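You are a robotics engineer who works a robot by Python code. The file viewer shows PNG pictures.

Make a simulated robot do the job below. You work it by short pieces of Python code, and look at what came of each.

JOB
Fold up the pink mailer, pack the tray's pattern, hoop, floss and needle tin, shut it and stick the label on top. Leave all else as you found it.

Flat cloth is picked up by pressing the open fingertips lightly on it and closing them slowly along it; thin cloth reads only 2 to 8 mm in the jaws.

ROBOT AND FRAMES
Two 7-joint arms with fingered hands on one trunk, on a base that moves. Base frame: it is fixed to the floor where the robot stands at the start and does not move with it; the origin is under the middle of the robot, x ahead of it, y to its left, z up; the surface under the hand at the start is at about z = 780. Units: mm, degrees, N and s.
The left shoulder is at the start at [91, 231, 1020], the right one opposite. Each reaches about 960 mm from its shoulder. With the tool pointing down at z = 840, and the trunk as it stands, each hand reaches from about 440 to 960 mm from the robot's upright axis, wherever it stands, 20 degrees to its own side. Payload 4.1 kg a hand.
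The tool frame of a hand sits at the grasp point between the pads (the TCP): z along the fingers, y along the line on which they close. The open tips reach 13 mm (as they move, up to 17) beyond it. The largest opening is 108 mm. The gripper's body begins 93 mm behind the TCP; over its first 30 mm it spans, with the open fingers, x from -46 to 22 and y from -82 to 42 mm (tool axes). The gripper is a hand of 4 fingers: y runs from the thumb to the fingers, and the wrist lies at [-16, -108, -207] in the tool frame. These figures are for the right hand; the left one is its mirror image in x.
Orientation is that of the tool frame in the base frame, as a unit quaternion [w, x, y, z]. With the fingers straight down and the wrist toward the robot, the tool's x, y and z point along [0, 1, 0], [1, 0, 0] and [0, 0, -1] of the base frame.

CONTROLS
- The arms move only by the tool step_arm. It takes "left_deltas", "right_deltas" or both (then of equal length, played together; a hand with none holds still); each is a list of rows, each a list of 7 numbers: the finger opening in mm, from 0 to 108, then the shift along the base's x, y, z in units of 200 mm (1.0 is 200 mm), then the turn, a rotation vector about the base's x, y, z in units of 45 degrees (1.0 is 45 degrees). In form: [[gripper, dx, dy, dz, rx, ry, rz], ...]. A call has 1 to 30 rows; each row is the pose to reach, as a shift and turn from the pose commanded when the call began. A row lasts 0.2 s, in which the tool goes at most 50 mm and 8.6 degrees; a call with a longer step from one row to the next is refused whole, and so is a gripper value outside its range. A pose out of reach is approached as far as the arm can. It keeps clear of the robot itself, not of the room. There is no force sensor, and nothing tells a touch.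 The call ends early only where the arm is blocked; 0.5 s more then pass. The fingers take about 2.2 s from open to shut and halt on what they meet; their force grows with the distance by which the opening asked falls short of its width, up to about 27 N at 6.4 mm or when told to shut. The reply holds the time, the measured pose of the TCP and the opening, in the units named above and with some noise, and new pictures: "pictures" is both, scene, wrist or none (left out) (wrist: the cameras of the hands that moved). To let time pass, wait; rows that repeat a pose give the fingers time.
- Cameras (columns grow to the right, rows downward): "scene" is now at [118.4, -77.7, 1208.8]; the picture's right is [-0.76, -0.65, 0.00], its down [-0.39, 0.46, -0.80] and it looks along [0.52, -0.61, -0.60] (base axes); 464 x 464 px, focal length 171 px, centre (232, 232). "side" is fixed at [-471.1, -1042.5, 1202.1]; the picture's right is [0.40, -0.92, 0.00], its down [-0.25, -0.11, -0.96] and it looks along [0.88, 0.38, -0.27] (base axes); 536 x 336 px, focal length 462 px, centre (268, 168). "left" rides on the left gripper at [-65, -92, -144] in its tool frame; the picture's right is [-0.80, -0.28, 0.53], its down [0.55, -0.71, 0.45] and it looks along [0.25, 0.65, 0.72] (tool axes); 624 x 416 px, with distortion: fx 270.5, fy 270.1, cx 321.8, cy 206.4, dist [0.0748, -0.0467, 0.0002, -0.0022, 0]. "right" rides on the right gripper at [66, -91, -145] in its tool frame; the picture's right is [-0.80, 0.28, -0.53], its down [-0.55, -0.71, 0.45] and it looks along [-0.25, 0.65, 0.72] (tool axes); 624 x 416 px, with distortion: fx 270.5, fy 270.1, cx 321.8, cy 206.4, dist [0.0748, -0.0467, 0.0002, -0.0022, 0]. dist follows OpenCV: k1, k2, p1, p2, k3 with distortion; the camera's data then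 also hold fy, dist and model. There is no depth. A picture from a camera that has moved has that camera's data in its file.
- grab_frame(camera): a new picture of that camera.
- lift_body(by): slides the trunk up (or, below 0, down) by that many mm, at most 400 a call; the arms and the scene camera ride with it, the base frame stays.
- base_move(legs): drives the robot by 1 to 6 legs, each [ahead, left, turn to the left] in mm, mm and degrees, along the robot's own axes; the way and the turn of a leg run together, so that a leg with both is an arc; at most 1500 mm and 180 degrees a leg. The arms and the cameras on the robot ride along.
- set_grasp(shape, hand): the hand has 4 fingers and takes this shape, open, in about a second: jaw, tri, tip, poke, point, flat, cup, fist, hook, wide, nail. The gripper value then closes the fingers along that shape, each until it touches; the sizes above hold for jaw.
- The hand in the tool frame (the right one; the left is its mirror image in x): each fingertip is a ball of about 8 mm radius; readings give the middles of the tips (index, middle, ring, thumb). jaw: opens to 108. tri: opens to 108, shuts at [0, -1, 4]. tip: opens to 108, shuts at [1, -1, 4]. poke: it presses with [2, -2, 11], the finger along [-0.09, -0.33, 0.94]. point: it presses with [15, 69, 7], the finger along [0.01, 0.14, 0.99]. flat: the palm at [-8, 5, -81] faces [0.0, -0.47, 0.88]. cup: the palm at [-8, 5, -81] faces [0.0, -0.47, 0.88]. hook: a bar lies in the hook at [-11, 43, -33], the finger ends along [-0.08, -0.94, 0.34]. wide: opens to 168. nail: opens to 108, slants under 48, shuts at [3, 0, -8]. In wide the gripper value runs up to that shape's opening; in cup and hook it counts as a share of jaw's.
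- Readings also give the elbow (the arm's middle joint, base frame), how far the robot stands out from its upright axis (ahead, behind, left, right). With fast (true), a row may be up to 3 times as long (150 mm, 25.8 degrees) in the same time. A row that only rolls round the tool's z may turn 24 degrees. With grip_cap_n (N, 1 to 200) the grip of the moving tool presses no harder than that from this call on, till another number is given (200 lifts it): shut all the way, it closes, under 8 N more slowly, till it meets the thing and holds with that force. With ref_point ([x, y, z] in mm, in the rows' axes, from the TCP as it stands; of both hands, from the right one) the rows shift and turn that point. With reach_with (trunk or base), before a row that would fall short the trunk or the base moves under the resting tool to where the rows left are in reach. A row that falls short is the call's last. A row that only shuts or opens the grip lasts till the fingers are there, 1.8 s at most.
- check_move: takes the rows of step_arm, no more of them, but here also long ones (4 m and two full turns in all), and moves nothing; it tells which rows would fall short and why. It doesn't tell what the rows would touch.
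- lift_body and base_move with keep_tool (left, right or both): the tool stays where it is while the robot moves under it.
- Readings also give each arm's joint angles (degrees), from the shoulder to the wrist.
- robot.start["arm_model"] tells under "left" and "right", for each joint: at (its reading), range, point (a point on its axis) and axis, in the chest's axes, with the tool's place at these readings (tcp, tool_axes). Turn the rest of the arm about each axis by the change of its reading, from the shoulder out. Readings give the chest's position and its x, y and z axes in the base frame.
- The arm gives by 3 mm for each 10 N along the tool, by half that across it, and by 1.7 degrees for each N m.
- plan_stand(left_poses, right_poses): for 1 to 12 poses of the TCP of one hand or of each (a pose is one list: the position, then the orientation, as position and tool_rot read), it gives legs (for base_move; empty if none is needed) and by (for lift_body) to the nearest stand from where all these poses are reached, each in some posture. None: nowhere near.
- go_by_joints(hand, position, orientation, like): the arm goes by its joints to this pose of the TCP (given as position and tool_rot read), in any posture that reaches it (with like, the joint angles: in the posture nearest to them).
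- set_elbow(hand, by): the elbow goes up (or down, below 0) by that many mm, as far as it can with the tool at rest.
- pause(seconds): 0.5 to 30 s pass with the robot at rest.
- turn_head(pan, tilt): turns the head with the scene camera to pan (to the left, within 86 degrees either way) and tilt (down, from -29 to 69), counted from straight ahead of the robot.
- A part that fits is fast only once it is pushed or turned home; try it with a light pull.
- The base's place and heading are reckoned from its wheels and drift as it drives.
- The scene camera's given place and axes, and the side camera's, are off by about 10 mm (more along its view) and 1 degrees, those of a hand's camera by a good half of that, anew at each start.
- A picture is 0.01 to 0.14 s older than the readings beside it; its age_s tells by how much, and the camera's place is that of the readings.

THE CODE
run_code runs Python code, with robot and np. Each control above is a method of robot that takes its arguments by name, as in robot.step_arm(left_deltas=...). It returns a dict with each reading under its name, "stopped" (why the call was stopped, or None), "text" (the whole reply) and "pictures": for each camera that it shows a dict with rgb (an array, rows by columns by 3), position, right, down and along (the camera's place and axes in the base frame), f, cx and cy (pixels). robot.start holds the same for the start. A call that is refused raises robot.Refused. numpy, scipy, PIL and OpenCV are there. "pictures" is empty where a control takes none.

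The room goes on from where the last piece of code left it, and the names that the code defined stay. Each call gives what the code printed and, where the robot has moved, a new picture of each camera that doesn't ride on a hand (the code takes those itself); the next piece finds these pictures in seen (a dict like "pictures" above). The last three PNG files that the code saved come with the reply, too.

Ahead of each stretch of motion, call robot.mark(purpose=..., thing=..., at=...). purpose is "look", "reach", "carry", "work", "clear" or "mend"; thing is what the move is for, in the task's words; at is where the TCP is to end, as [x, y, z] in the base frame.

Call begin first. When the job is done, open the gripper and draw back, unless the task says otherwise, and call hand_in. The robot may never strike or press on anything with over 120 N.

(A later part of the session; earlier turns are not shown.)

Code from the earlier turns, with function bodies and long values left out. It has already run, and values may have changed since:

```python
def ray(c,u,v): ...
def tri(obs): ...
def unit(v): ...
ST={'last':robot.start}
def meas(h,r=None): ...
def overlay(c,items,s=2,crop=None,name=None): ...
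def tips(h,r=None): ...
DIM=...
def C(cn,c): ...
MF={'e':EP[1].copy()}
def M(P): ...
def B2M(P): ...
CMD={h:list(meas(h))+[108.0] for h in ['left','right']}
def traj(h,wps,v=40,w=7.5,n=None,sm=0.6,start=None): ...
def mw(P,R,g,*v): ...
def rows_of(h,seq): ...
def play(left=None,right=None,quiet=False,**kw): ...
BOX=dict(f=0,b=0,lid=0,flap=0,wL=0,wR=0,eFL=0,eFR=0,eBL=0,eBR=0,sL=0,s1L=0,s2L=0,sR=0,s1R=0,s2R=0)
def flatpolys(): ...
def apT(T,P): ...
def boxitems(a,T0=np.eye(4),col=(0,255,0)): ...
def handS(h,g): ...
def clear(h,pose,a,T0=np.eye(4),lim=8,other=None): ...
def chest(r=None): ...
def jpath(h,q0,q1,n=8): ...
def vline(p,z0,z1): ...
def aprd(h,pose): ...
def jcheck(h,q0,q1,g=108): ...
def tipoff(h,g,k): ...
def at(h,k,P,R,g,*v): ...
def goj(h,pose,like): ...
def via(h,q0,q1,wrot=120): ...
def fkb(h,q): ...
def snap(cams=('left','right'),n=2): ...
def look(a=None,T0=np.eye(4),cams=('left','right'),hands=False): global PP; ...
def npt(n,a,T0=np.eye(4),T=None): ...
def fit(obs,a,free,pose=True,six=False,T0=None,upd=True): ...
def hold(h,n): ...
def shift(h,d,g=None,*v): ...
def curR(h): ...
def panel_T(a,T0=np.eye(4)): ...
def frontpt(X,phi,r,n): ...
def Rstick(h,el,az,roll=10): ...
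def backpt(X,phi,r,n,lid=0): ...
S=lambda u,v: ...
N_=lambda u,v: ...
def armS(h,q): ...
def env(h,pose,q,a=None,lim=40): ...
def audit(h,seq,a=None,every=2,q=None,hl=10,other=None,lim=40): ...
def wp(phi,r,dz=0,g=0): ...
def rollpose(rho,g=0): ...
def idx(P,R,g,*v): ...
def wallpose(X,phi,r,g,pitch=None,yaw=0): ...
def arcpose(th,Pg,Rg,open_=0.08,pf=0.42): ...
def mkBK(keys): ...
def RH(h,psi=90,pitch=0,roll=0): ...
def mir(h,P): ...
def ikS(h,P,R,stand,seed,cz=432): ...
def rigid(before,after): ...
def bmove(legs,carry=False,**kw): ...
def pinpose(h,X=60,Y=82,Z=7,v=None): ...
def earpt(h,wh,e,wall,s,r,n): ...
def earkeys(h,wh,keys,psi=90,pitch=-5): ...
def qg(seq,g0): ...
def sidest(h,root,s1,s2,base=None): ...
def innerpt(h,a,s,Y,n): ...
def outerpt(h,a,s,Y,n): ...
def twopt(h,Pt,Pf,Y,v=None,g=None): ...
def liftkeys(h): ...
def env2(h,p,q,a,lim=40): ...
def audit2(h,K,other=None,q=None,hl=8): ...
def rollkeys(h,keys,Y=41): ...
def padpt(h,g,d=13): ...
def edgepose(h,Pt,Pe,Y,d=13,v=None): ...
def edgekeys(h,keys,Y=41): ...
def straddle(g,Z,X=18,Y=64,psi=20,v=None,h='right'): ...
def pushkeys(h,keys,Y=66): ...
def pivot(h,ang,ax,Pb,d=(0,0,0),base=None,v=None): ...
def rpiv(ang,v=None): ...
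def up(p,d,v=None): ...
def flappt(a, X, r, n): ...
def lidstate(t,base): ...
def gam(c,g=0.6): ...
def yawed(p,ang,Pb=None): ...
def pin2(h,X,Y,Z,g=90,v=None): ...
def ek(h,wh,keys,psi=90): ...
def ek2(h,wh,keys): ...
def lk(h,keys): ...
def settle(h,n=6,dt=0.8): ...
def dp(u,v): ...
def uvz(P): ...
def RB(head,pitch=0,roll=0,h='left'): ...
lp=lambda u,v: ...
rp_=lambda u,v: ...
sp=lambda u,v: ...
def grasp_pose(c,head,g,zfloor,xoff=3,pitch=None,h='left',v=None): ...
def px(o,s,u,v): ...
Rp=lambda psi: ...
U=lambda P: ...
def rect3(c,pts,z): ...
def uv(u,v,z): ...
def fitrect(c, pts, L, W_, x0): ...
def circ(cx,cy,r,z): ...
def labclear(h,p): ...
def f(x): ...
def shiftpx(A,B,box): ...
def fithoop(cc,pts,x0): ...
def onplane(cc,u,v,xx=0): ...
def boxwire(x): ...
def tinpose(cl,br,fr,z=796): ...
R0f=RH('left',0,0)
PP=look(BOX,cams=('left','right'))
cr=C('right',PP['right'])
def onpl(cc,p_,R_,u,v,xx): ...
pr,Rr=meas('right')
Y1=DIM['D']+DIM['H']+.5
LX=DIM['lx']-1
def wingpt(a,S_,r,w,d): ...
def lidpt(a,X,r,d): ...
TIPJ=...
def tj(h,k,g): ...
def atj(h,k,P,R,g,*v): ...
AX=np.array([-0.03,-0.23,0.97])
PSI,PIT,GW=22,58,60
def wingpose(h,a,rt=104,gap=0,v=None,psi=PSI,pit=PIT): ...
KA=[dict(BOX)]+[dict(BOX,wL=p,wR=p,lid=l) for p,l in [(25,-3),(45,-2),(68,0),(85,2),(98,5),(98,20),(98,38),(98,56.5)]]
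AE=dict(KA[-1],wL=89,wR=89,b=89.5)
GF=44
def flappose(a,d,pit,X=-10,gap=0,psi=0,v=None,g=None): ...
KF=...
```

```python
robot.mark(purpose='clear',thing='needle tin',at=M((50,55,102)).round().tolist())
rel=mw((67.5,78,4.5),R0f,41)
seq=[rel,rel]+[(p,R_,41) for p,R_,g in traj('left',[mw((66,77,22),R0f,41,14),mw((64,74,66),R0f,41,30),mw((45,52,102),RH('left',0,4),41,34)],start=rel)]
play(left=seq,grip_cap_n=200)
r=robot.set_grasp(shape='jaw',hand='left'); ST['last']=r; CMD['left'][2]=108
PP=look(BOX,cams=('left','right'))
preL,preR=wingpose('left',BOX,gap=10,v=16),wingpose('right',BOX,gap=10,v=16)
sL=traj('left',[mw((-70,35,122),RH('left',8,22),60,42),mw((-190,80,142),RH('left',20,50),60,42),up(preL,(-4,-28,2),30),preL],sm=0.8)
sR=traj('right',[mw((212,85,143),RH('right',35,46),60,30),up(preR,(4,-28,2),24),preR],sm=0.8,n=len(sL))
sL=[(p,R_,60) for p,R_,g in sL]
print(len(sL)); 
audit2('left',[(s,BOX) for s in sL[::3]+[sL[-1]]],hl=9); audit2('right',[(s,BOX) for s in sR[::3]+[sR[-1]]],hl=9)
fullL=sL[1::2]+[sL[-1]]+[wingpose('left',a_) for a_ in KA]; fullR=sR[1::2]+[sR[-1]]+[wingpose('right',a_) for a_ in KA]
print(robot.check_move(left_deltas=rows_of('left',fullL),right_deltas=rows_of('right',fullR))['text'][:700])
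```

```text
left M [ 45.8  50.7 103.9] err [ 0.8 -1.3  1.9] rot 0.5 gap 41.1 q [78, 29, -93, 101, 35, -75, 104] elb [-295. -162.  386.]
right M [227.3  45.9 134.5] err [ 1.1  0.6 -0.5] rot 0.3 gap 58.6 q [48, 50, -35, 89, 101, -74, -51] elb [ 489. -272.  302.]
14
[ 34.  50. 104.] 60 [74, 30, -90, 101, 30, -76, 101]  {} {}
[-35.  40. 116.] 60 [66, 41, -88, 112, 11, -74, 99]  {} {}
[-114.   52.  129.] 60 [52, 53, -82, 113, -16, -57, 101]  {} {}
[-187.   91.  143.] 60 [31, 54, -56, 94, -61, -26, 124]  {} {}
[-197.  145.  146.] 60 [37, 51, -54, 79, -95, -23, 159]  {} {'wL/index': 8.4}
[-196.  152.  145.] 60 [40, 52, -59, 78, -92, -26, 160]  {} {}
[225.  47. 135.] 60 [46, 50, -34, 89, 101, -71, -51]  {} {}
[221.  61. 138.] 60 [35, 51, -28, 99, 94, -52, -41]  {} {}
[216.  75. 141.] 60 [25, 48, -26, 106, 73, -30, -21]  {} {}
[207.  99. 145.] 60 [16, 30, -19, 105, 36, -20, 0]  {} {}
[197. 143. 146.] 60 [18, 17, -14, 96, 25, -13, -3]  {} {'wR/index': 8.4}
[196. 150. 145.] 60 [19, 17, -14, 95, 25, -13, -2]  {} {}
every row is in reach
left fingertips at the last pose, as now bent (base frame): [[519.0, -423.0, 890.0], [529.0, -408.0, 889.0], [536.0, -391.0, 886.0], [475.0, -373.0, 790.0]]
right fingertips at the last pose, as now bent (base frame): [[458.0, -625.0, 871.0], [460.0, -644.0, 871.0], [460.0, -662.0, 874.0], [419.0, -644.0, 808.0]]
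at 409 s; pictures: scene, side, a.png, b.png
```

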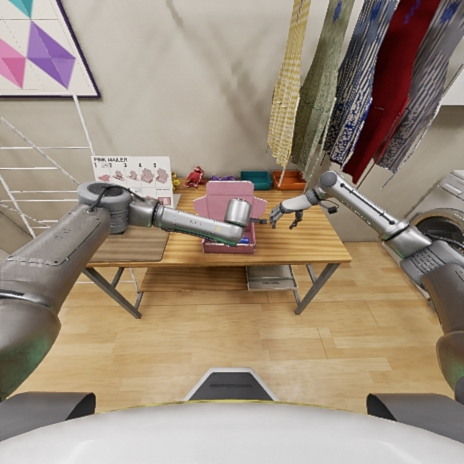

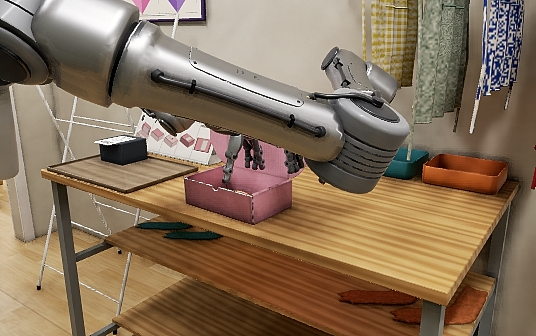

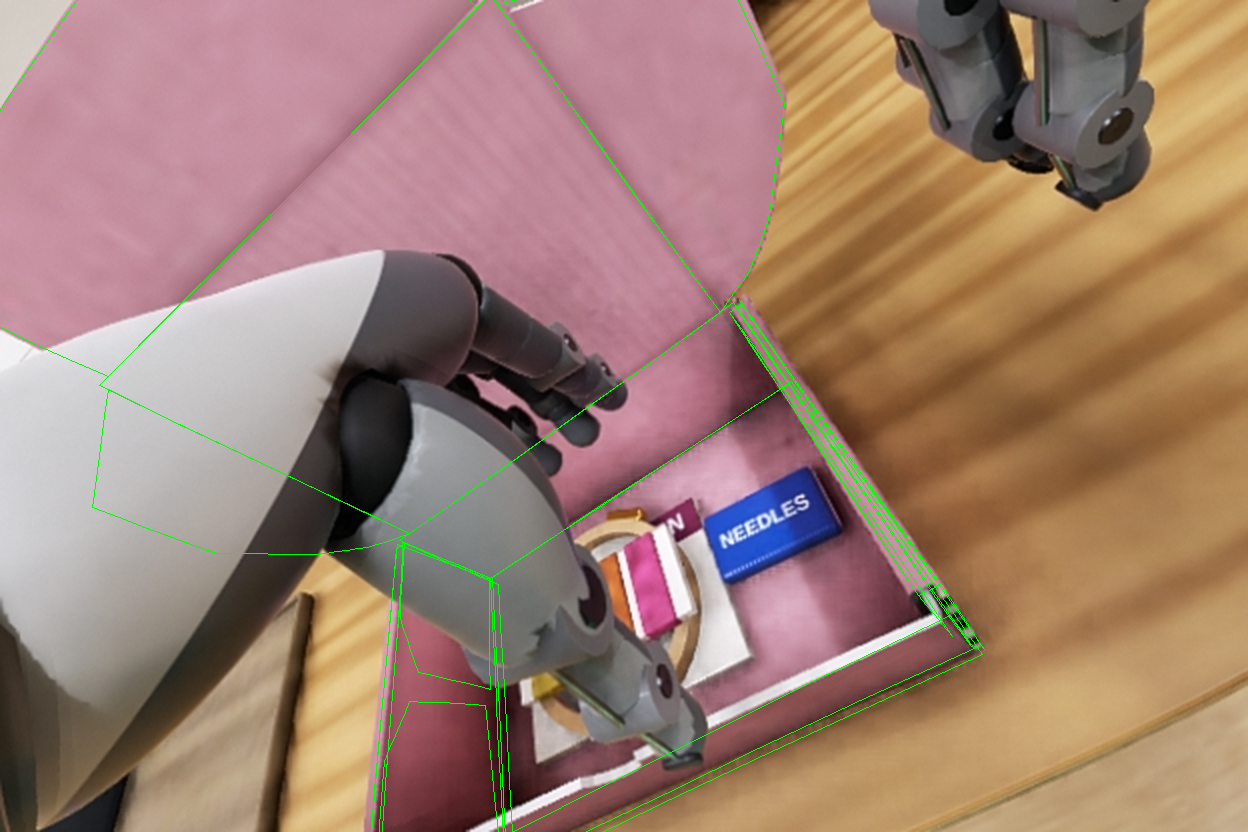

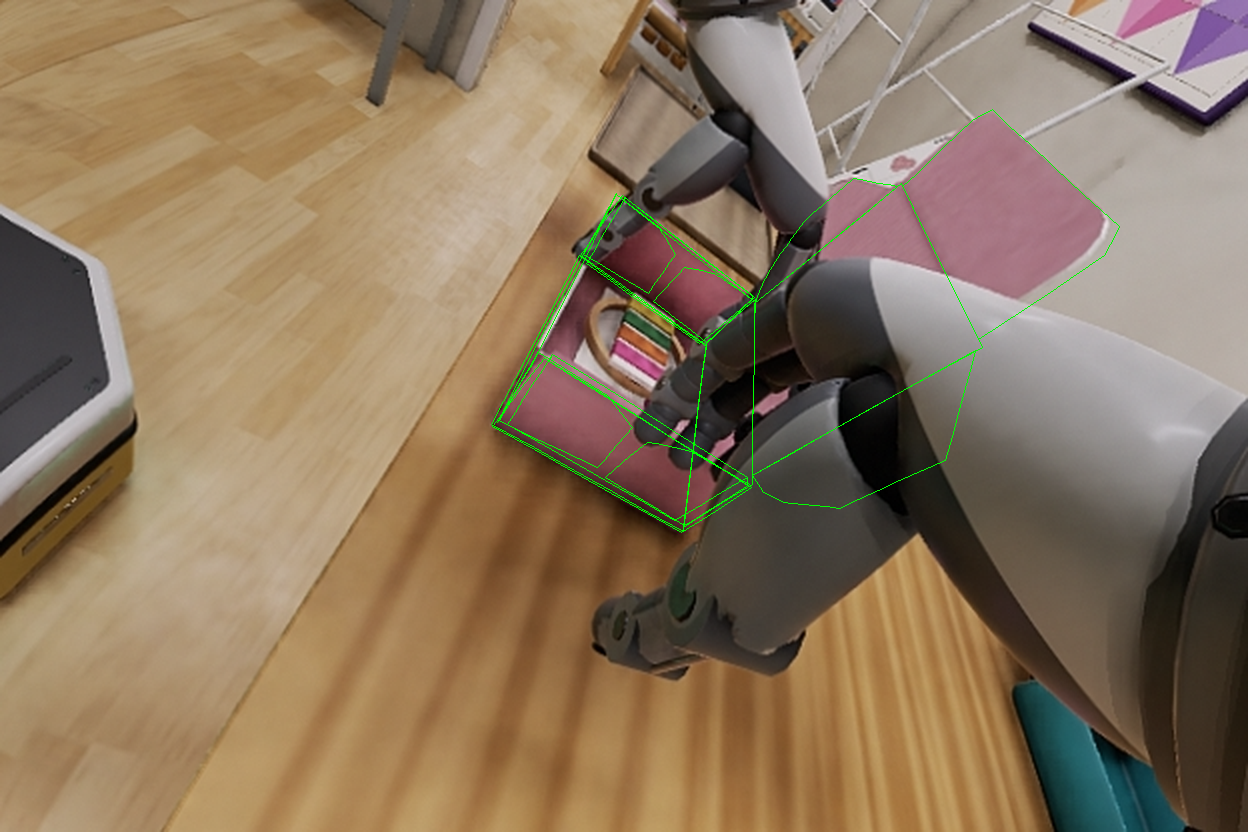

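```python
robot.mark(purpose='reach',thing='wings of the mailer lid',at=preL[0].round().tolist())
play(left=sL,right=sR)
for h in ('left','right'): print(h,B2M(tips(h))[0],ST['last'][h+'_fingertips'])
PP=look(BOX,cams=('left','right','scene'),hands=True)
```

```text
left M [-198.1  152.2  147.2] err [-2.   0.6  1.8] rot 0.4 gap 60.2 q [54, 57, -85, 79, -77, -40, 162] elb [-489. -275.  335.]
right M [197.1 150.5 144.9] err [ 1.2  0.3 -0.6] rot 0.3 gap 58.7 q [18, 15, -11, 97, 32, -16, -12] elb [ 336. -394.   88.]
left [-182.1  171.7  177.7] [[-7.8, 38.5, 4.2], [10.0, 38.1, 3.7], [27.7, 38.9, -0.8], [4.4, -37.8, 3.3]]
right [180.5 169.  175.1] [[8.5, 38.0, 3.7], [-10.4, 37.8, 4.4], [-28.0, 37.9, 0.0], [-4.4, -38.4, 2.2]]
at 413 s; pictures: scene, side, a.png, b.png, c.png
```

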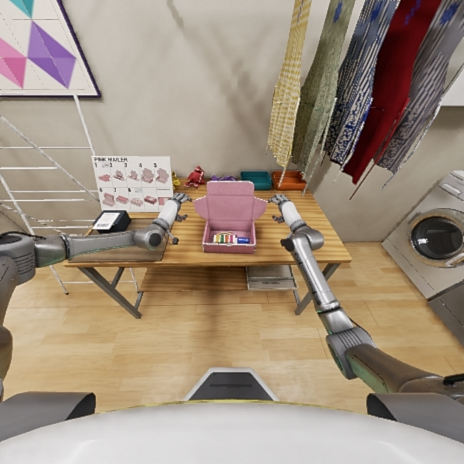

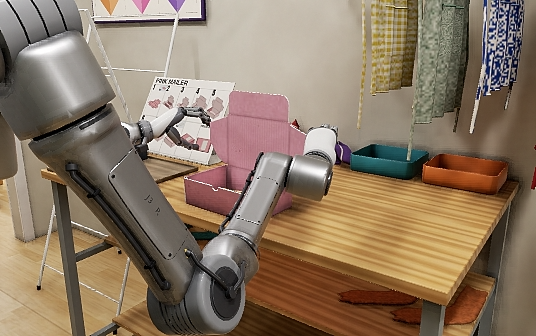

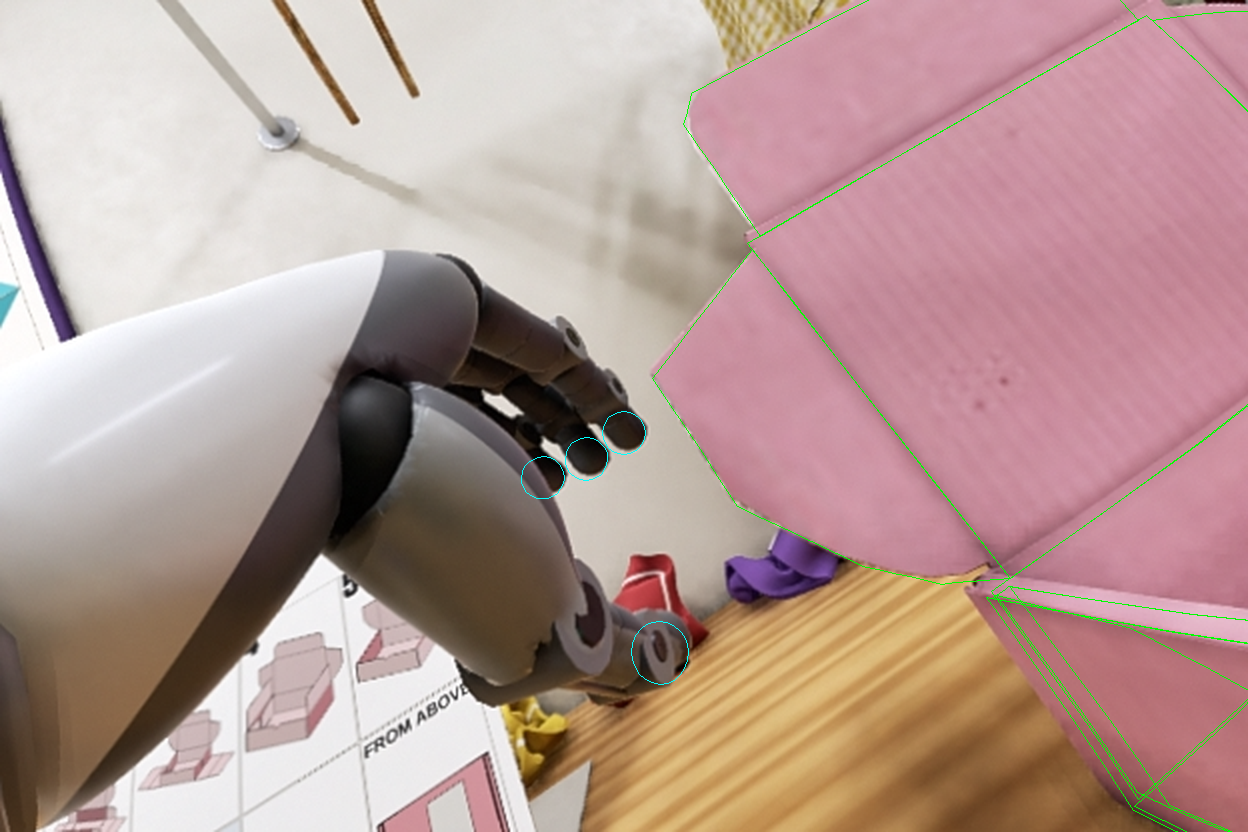

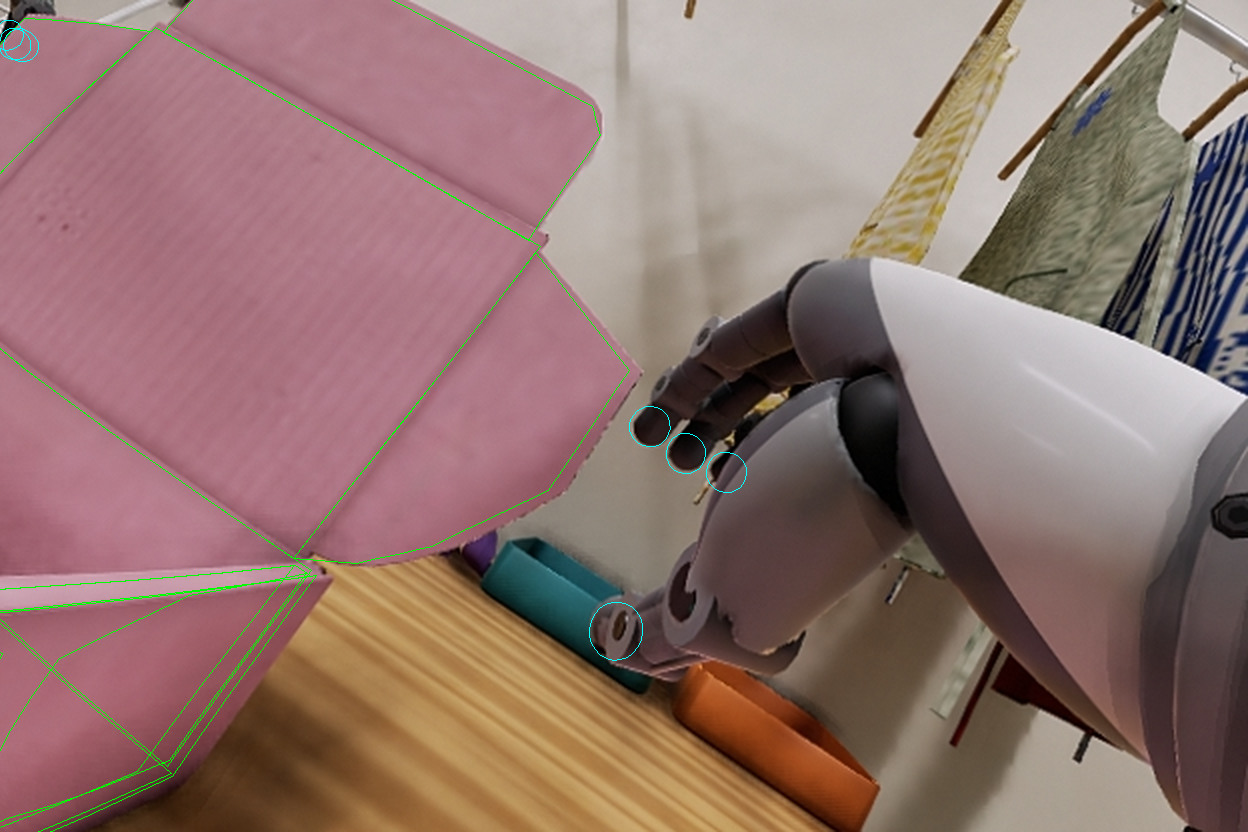

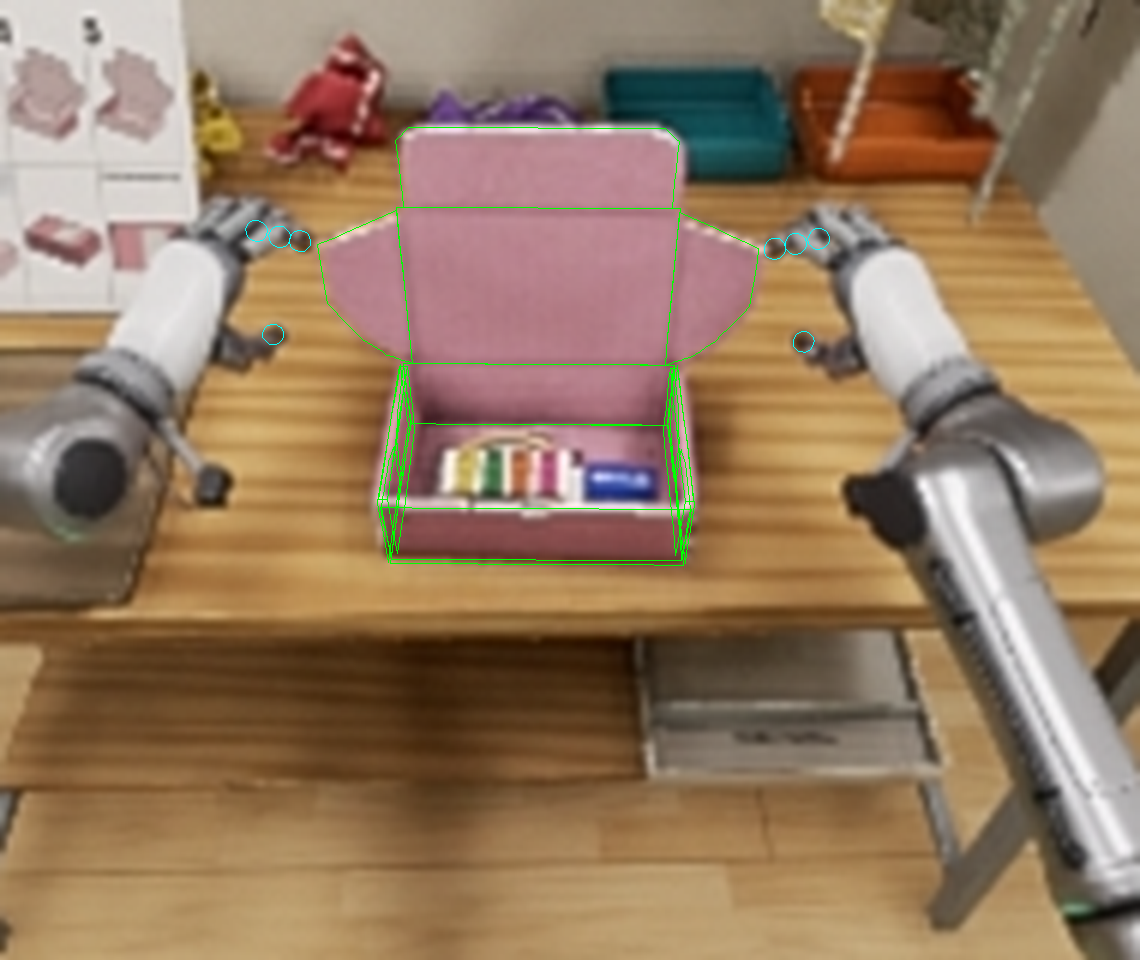

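```python
obs=[('left',PP['left'],{'Lw2':(650,375),'Lw3':(750,250),'Lw1':(735,505),'Rw3':(1170,20),'LB-':(1128,803)},(0,0),2),
('right',PP['right'],{'Rw2':(642,373),'Rw3':(543,250),'Rw1':(565,492),'Lw2':(25,17),'Lw3':(147,30),'RB-':(178,785)},(0,0),2),
('scene',PP['scene'],{'Lw2':(319,244),'Rw2':(768,250),'Ln=':(521,506),'Rn=':(549,507)},(140,160),6)]
B2=dict(BOX); e_old=MF['e'].copy()
fit(obs,B2,['lid','wL','wR','f'])
print(wingpt(B2,'L',113,61,0),wingpt(B2,'R',113,61,0)); print([B2M(tips(h))[0] for h in ('left','right')])
print(B2M(tri([(C('left',PP['left']),650/2,375/2),(C('right',PP['right']),25/2,17/2),(C('scene',PP['scene']),140+319/6,160+244/6)])[0]))
print(B2M(tri([(C('right',PP['right']),642/2,373/2),(C('scene',PP['scene']),140+768/6,160+250/6)])[0]))
for cn,nm in (('left','a.png'),('right','b.png')): overlay(C(cn,PP[cn]),boxitems(B2),2,None,nm)
```

```text
pose [ 450.9 -512.   -14.4] shift in M [-0.4  3.4] dth -0.5 {'lid': np.float64(-1.2), 'wL': np.float64(5.8), 'wR': np.float64(2.6), 'f': np.float64(84.1)} 
 rms 2.23 [(('left', 'Lw2'), [2.5, 0.4]), (('left', 'Rw3'), [-4.3, -3.0]), (('right', 'Rw2'), [-5.1, 0.4]), (('right', 'Rw3'), [-2.9, 1.0]), (('right', 'Rw1'), [-6.2, 0.9]), (('right', 'RB-'), [-0.7, -5.1])]
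[-164.7  151.1  184.8] [164.9 154.4 184.6]
[array([-183.1,  166.7,  177.7]), array([179.4, 167.2, 175.1])]
[-165.1  149.7  187.4]
[169.3 147.6 187.6]
at 413 s; pictures: a.png, b.png
```

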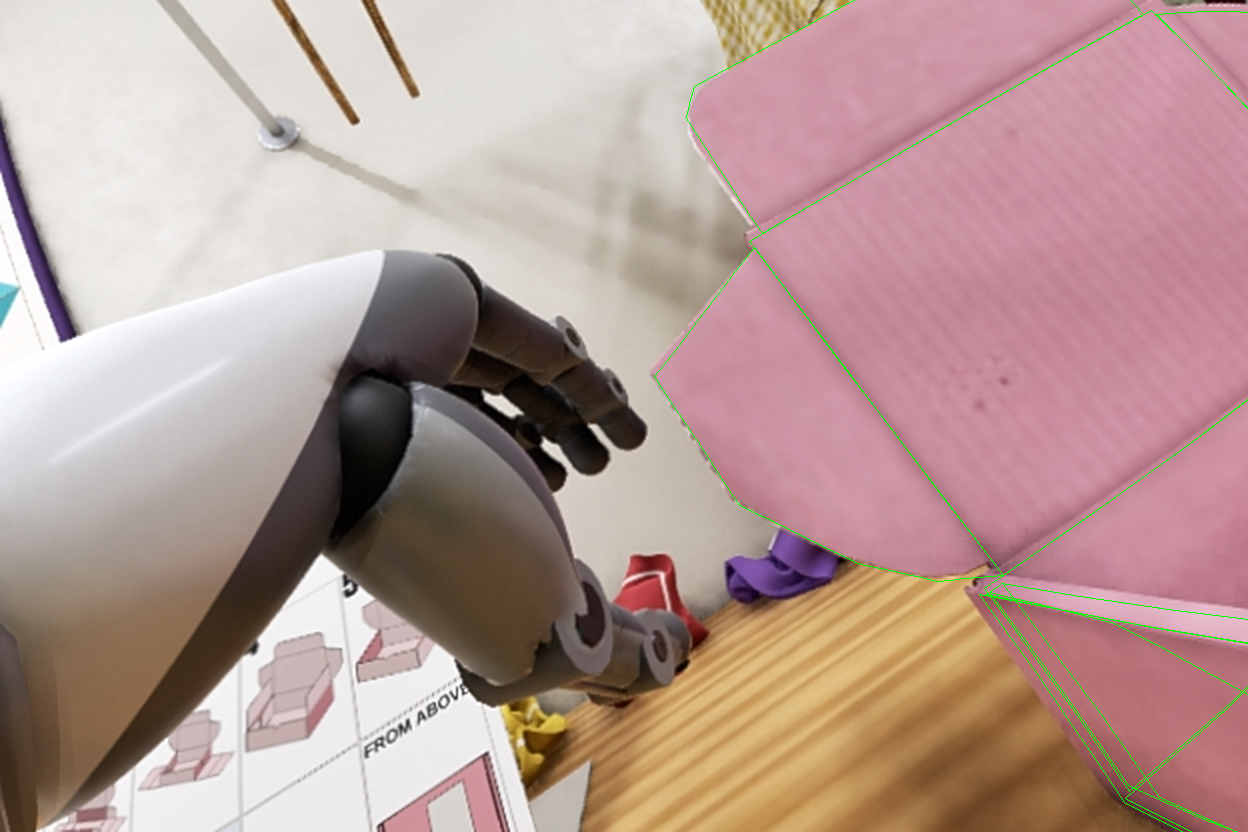

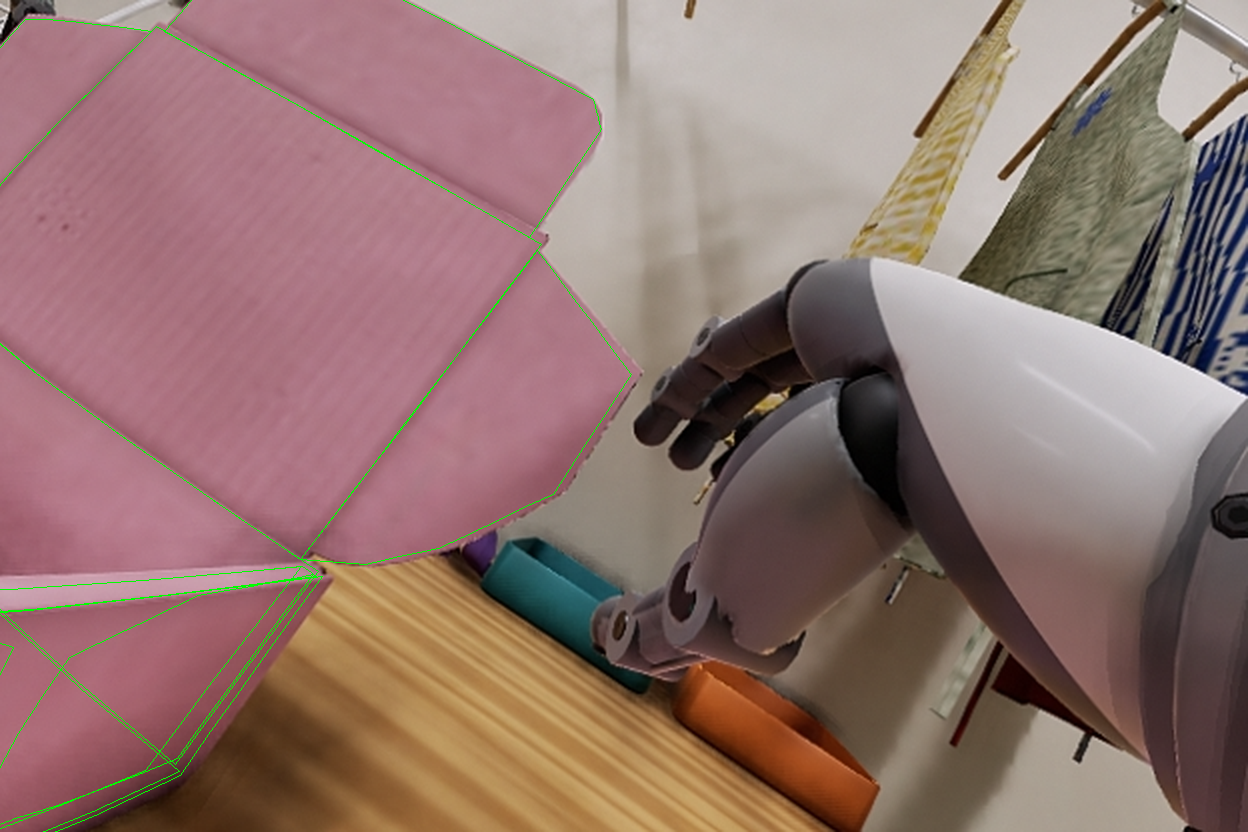

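```python
BOX.update(lid=-1.2,wL=5.8,wR=5.0,f=85)
DX={'left':-1.0,'right':3.0}
def wp2(h,a,**k):
    p=wingpose(h,a,rt=99,**k); return (up(p,(DX[h],0,0))+tuple(p[3:]))
K1=[dict(BOX)]+[dict(BOX,wL=p,wR=p,lid=l) for p,l in [(15,-1.2),(25,-1),(35,-1),(45,0),(56,0.5),(68,1),(78,2),(88,3),(98,4)]]
sL=traj('left',[wp2('left',a_,v=(7 if i==0 else 11)) for i,a_ in enumerate(K1)],sm=0.3)
sR=traj('right',[wp2('right',a_,v=(7 if i==0 else 11)) for i,a_ in enumerate(K1)],sm=0.3)
# same timing for both hands: sample the fold itself
ph=[5.4,12,21,31,42,53,64,74,83,91,96,98]
KK=[dict(BOX,wL=p,wR=p,lid=float(np.interp(p,[5,35,68,98],[-1.2,-1,1,4]))) for p in ph]
sL=[wp2('left',BOX,gap=4),wp2('left',BOX,gap=0.5)]+[wp2('left',a_) for a_ in KK[1:]]; sR=[wp2('right',BOX,gap=4),wp2('right',BOX,gap=0.5)]+[wp2('right',a_) for a_ in KK[1:]]
print(robot.check_move(left_deltas=rows_of('left',sL),right_deltas=rows_of('right',sR))['text'][:200])
robot.mark(purpose='work',thing='fold in the wings of the mailer lid',at=sL[-1][0].round().tolist())
play(left=sL,right=sR)
for h in ('left','right'): print(h,B2M(tips(h))[0],ST['last'][h+'_fingertips'][0])
PP=look(KK[-1],cams=('left','right','scene'),hands=True)
```

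```text
every row is in reach
left fingertips at the last pose, as now bent (base frame): [[573.0, -431.0, 949.0], [584.0, -417.0, 949.0], [592.0, -401.0, 952.0], [547.0, -398.0, 885.0]]
right fingertips at t
left M [-124.3   79.3  139.7] err [-0.  -0.3  1.3] rot 0.6 gap 59.9 q [50, 54, -85, 93, -66, -49, 141] elb [-478. -293.  302.]
right M [127.8  78.9 139.7] err [ 1.5 -0.6  1.3] rot 0.2 gap 59.9 q [10, 3, -12, 107, 19, -21, -12] elb [ 263. -457.   59.]
left [-107.7   97.7  169.7] [-8.9, 37.7, 3.8]
right [111.3  97.3 170.3] [8.4, 38.3, 3.4]
at 416 s; pictures: scene, side, a.png, b.png, c.png
```

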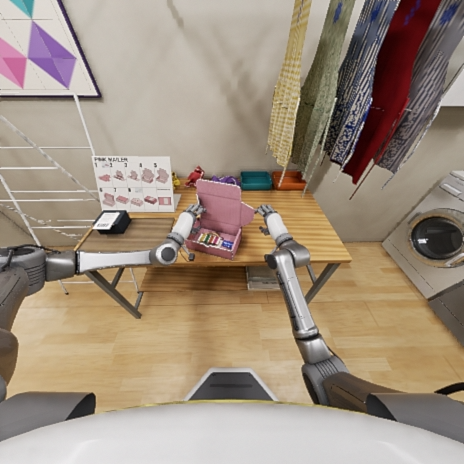

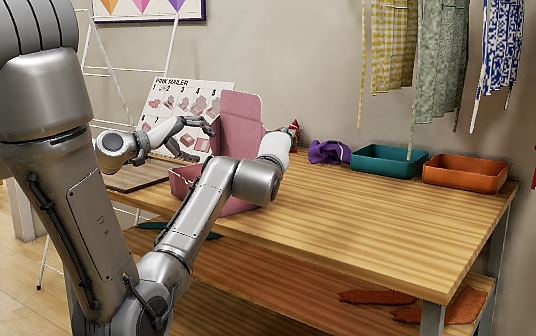

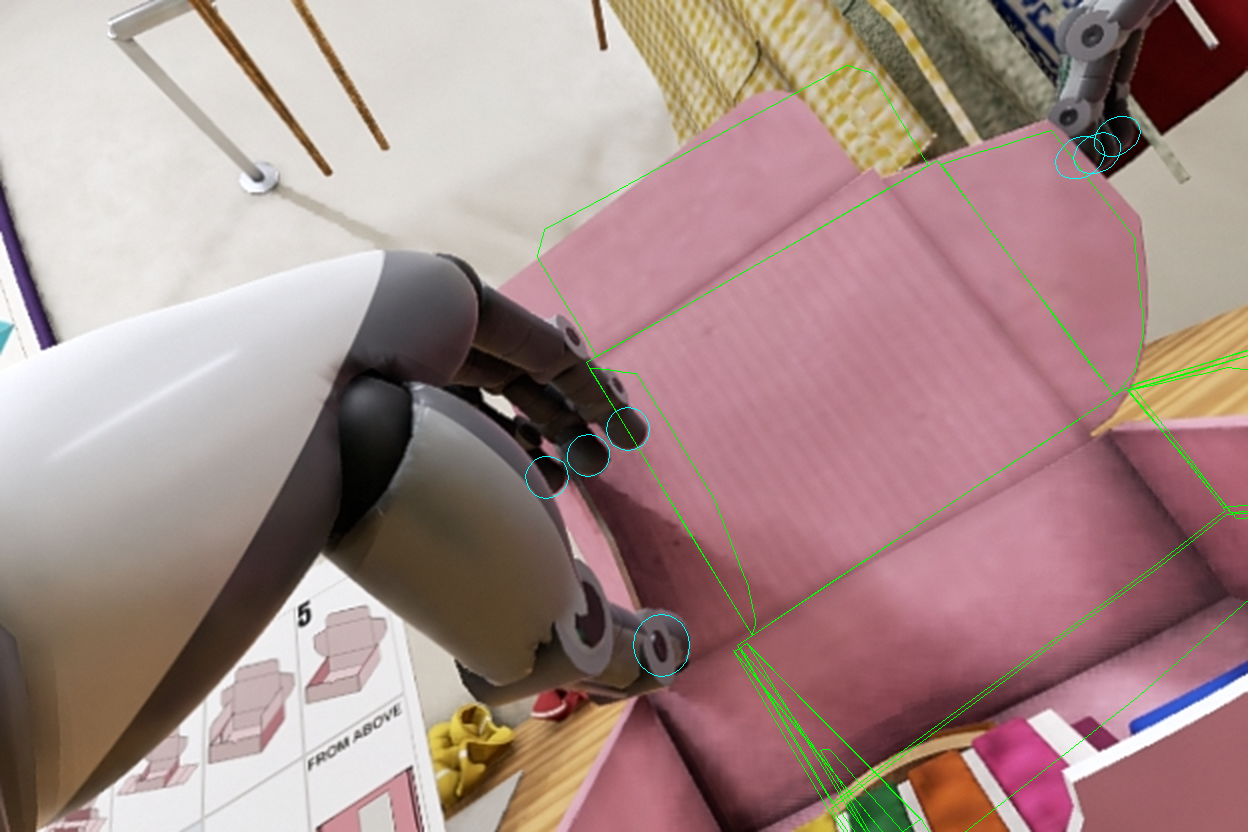

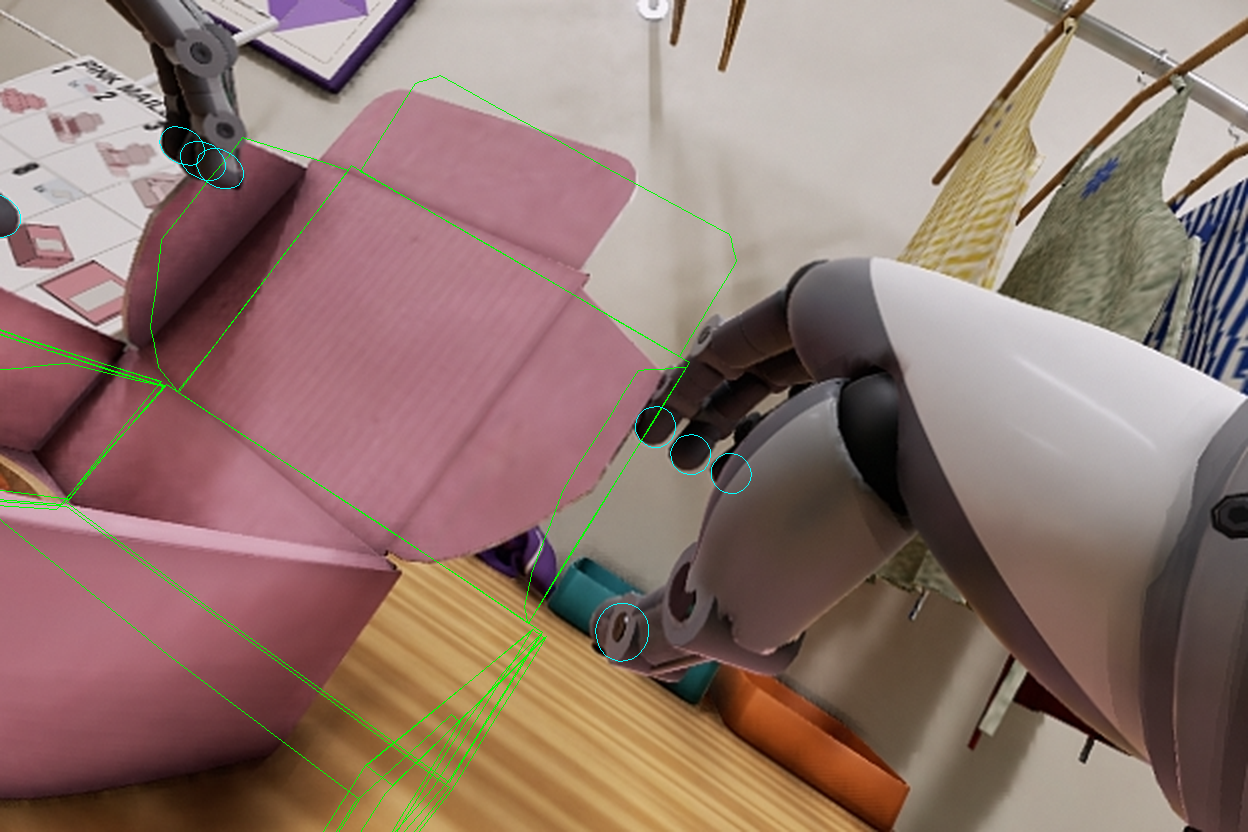

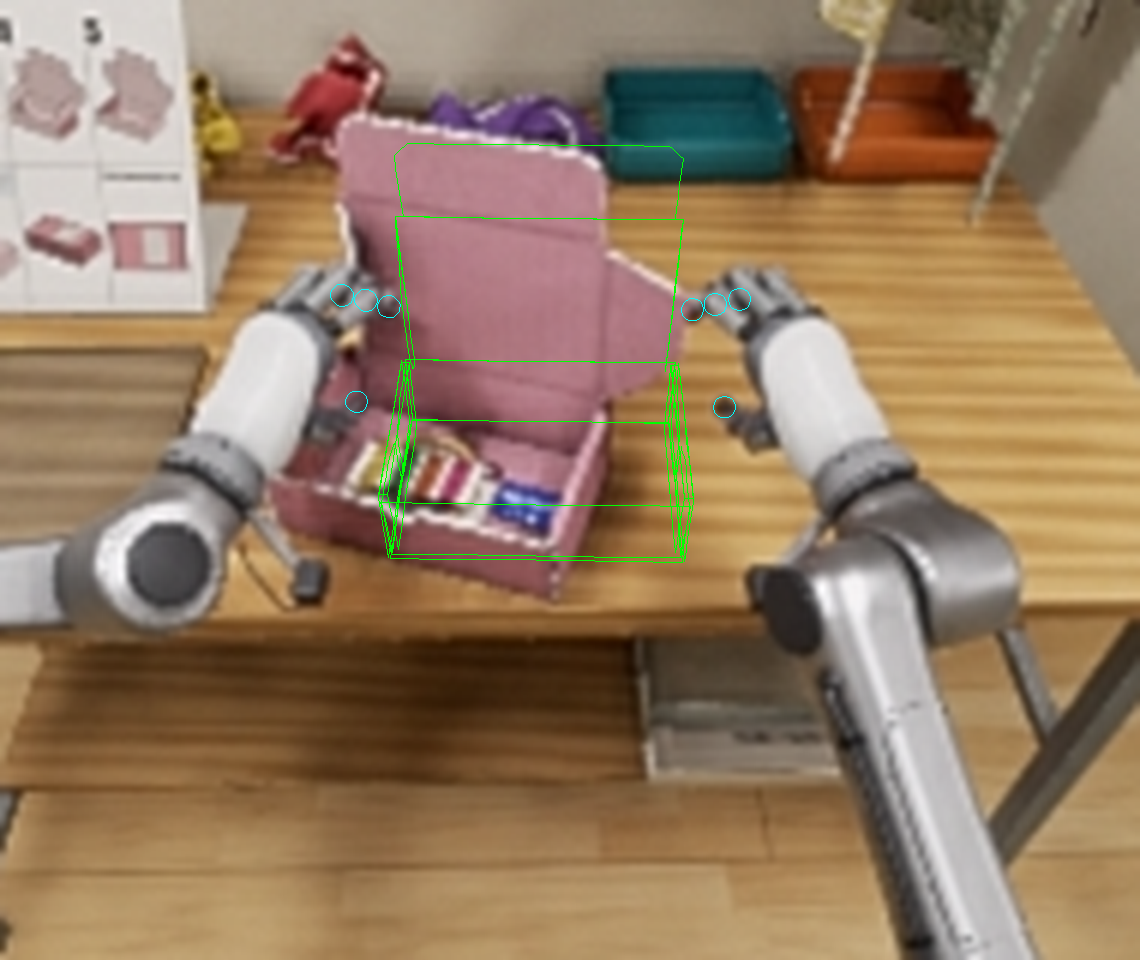

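```python
obs=[('left',PP['left'],{'Rw2':(1047,120),'Rw3':(885,178),'Rw1':(1140,220),'Rn=':(1068,772),'Rw0':(1095,434)},(0,0),2),
('right',PP['right'],{'Rw2':(660,373),'Rw3':(582,288),'Rw1':(595,487),'Lw3':(306,165),'Lw2':(245,137),'RB-':(280,752),'Rw0':(388,555),'Lw0':(140,350)},(0,0),2),
('scene',PP['scene'],{'RF-':(556,601),'LF-':(280,528),'Rw3':(610,253),'Rw2':(683,293),'Lw3':(341,205)},(140,160),6)]
E_GOOD=MF['e'].copy()
MF['e']=E_GOOD+[10,60,-18]; BOX.update(wL=55,wR=8)
fit(obs,BOX,['lid','wL','wR'])
for cn,nm in (('left','a.png'),('right','b.png')): overlay(C(cn,PP[cn]),boxitems(BOX),2,None,nm)
overlay(C('scene',PP['scene']),boxitems(BOX),6,(140,160,330,320),'c.png')
for h in ('left','right'): print(h,B2M(tips(h)).round(),clear(h,CMD[h],BOX,lim=15))
print([uvz(M(p)).round() for p in [(-113,0,0),(113,0,0),(113,151,0),(-113,151,0)]])
```

```text
pose [ 473.6 -418.5  -31.3] shift in M [-35.1  -7.2] dth 1.1 {'lid': np.float64(1.0), 'wL': np.float64(-8.8), 'wR': np.float64(6.4)} 
 rms 4.2 [(('left', 'Rw2'), [3.9, 1.4]), (('left', 'Rn='), [1.4, 2.7]), (('left', 'Rw0'), [-1.6, 4.3]), (('right', 'Rw1'), [-5.1, 3.4]), (('right', 'Lw2'), [-1.3, 22.4]), (('right', 'Lw0'), [2.4, 3.0])]
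left [[-40.  91. 170.]
 [-59.  93. 170.]
 [-77.  91. 171.]
 [-56.  52. 106.]] {}
right [[170. 155. 170.]
 [184. 167. 169.]
 [200. 175. 172.]
 [206. 130. 106.]] {'wR/index': -0.8}
[array([ 588., -204.,  780.]), array([ 513., -417.,  780.]), array([ 655., -467.,  780.]), array([ 730., -254.,  780.])]
at 416 s; pictures: a.png, b.png, c.png
```

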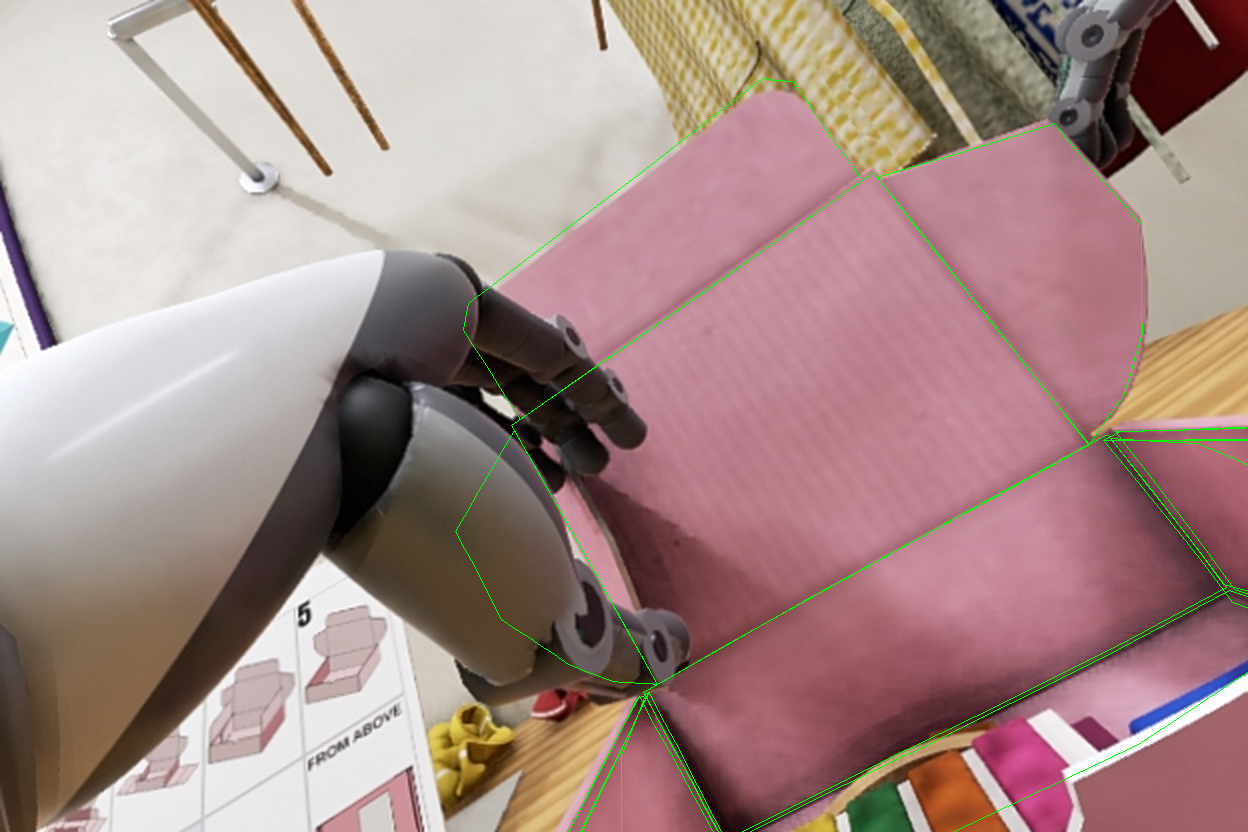

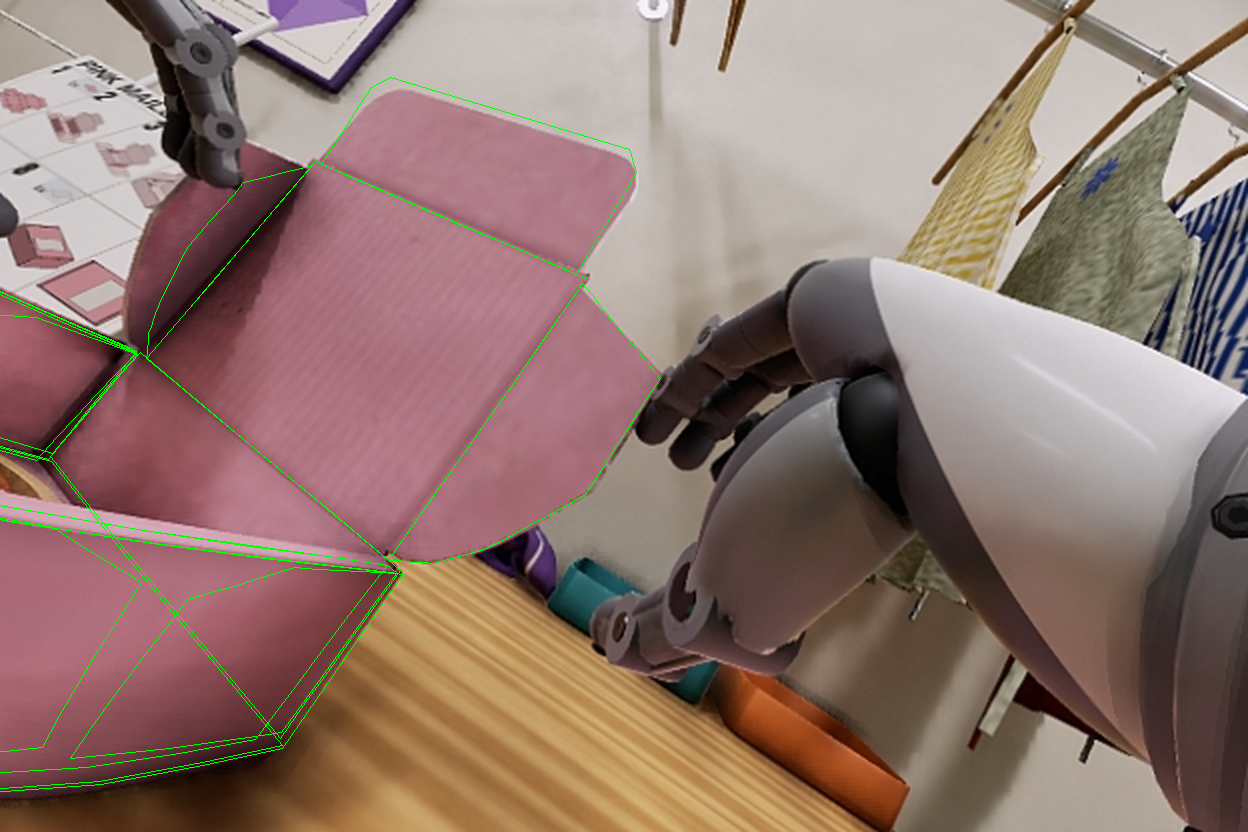

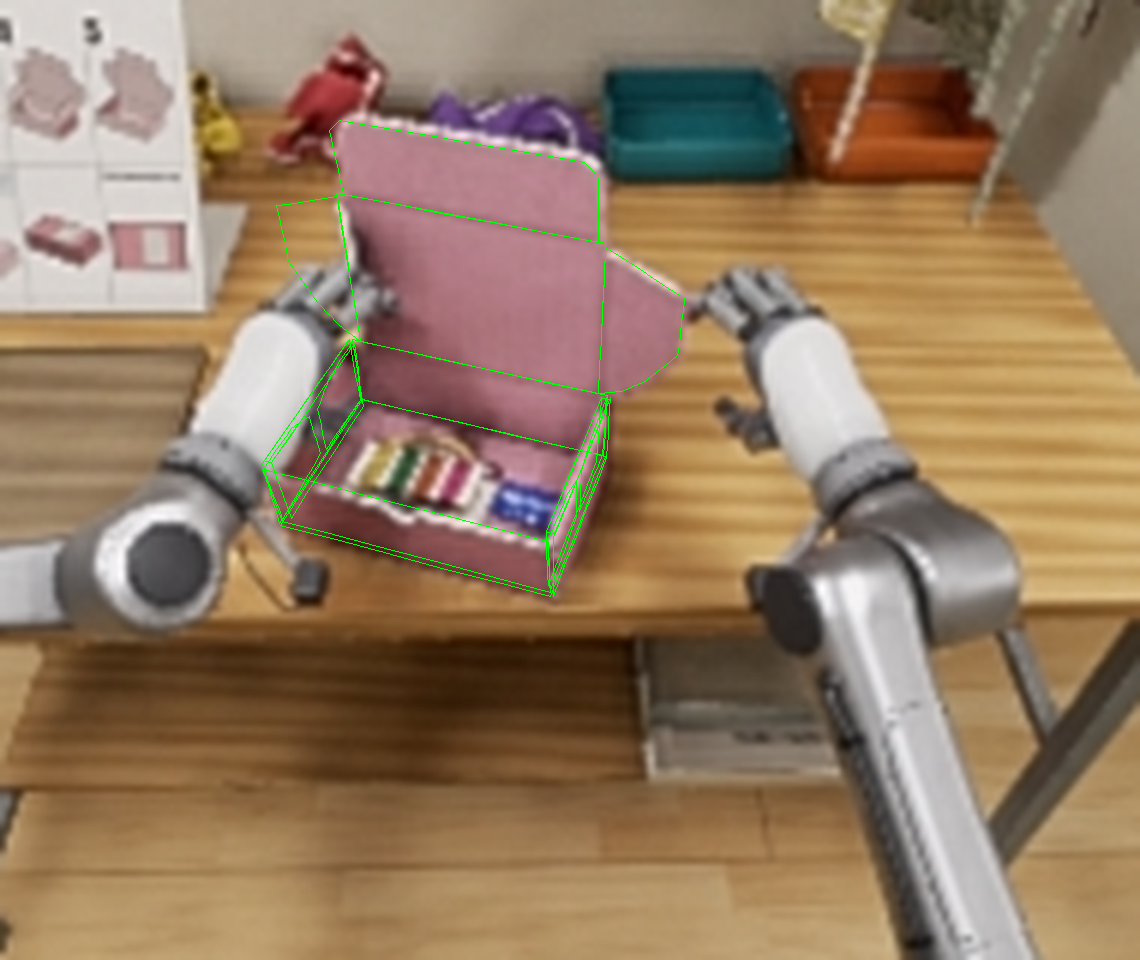

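```python
obs[2][2]['Lw2=']=(356,258)
BOX.update(wL=112)
fit(obs,BOX,['lid','wL','wR'])
for cn,nm,cr_ in (('left','a.png',(230,170,380,370)),('right','b.png',(40,30,200,200))): overlay(C(cn,PP[cn]),boxitems(BOX),6,cr_,nm)
overlay(C('scene',PP['scene']),boxitems(BOX),12,(175,170,265,265),'c.png')
for h in ('left','right'): print(h,B2M(tips(h)).round(),clear(h,CMD[h],BOX,lim=15))
```

```text
pose [ 473.4 -418.4  -31.3] shift in M [ 0.1 -0.2] dth 0.0 {'lid': np.float64(0.7), 'wL': np.float64(127.5), 'wR': np.float64(6.9)} 
 rms 2.11 [(('left', 'Rw2'), [3.8, 1.5]), (('left', 'Rn='), [1.9, 3.0]), (('left', 'Rw0'), [-1.5, 4.3]), (('right', 'Rw1'), [-5.3, 3.2]), (('right', 'Lw2'), [-1.1, 5.6]), (('right', 'Lw0'), [2.1, 2.8])]
left [[-40.  92. 170.]
 [-59.  93. 170.]
 [-77.  92. 171.]
 [-56.  52. 106.]] {'wL/middle': 3.3, 'wL/ring': 5.4}
right [[170. 155. 170.]
 [184. 167. 169.]
 [200. 175. 172.]
 [206. 130. 106.]] {'wR/index': -0.7}
at 416 s; pictures: a.png, b.png, c.png
```

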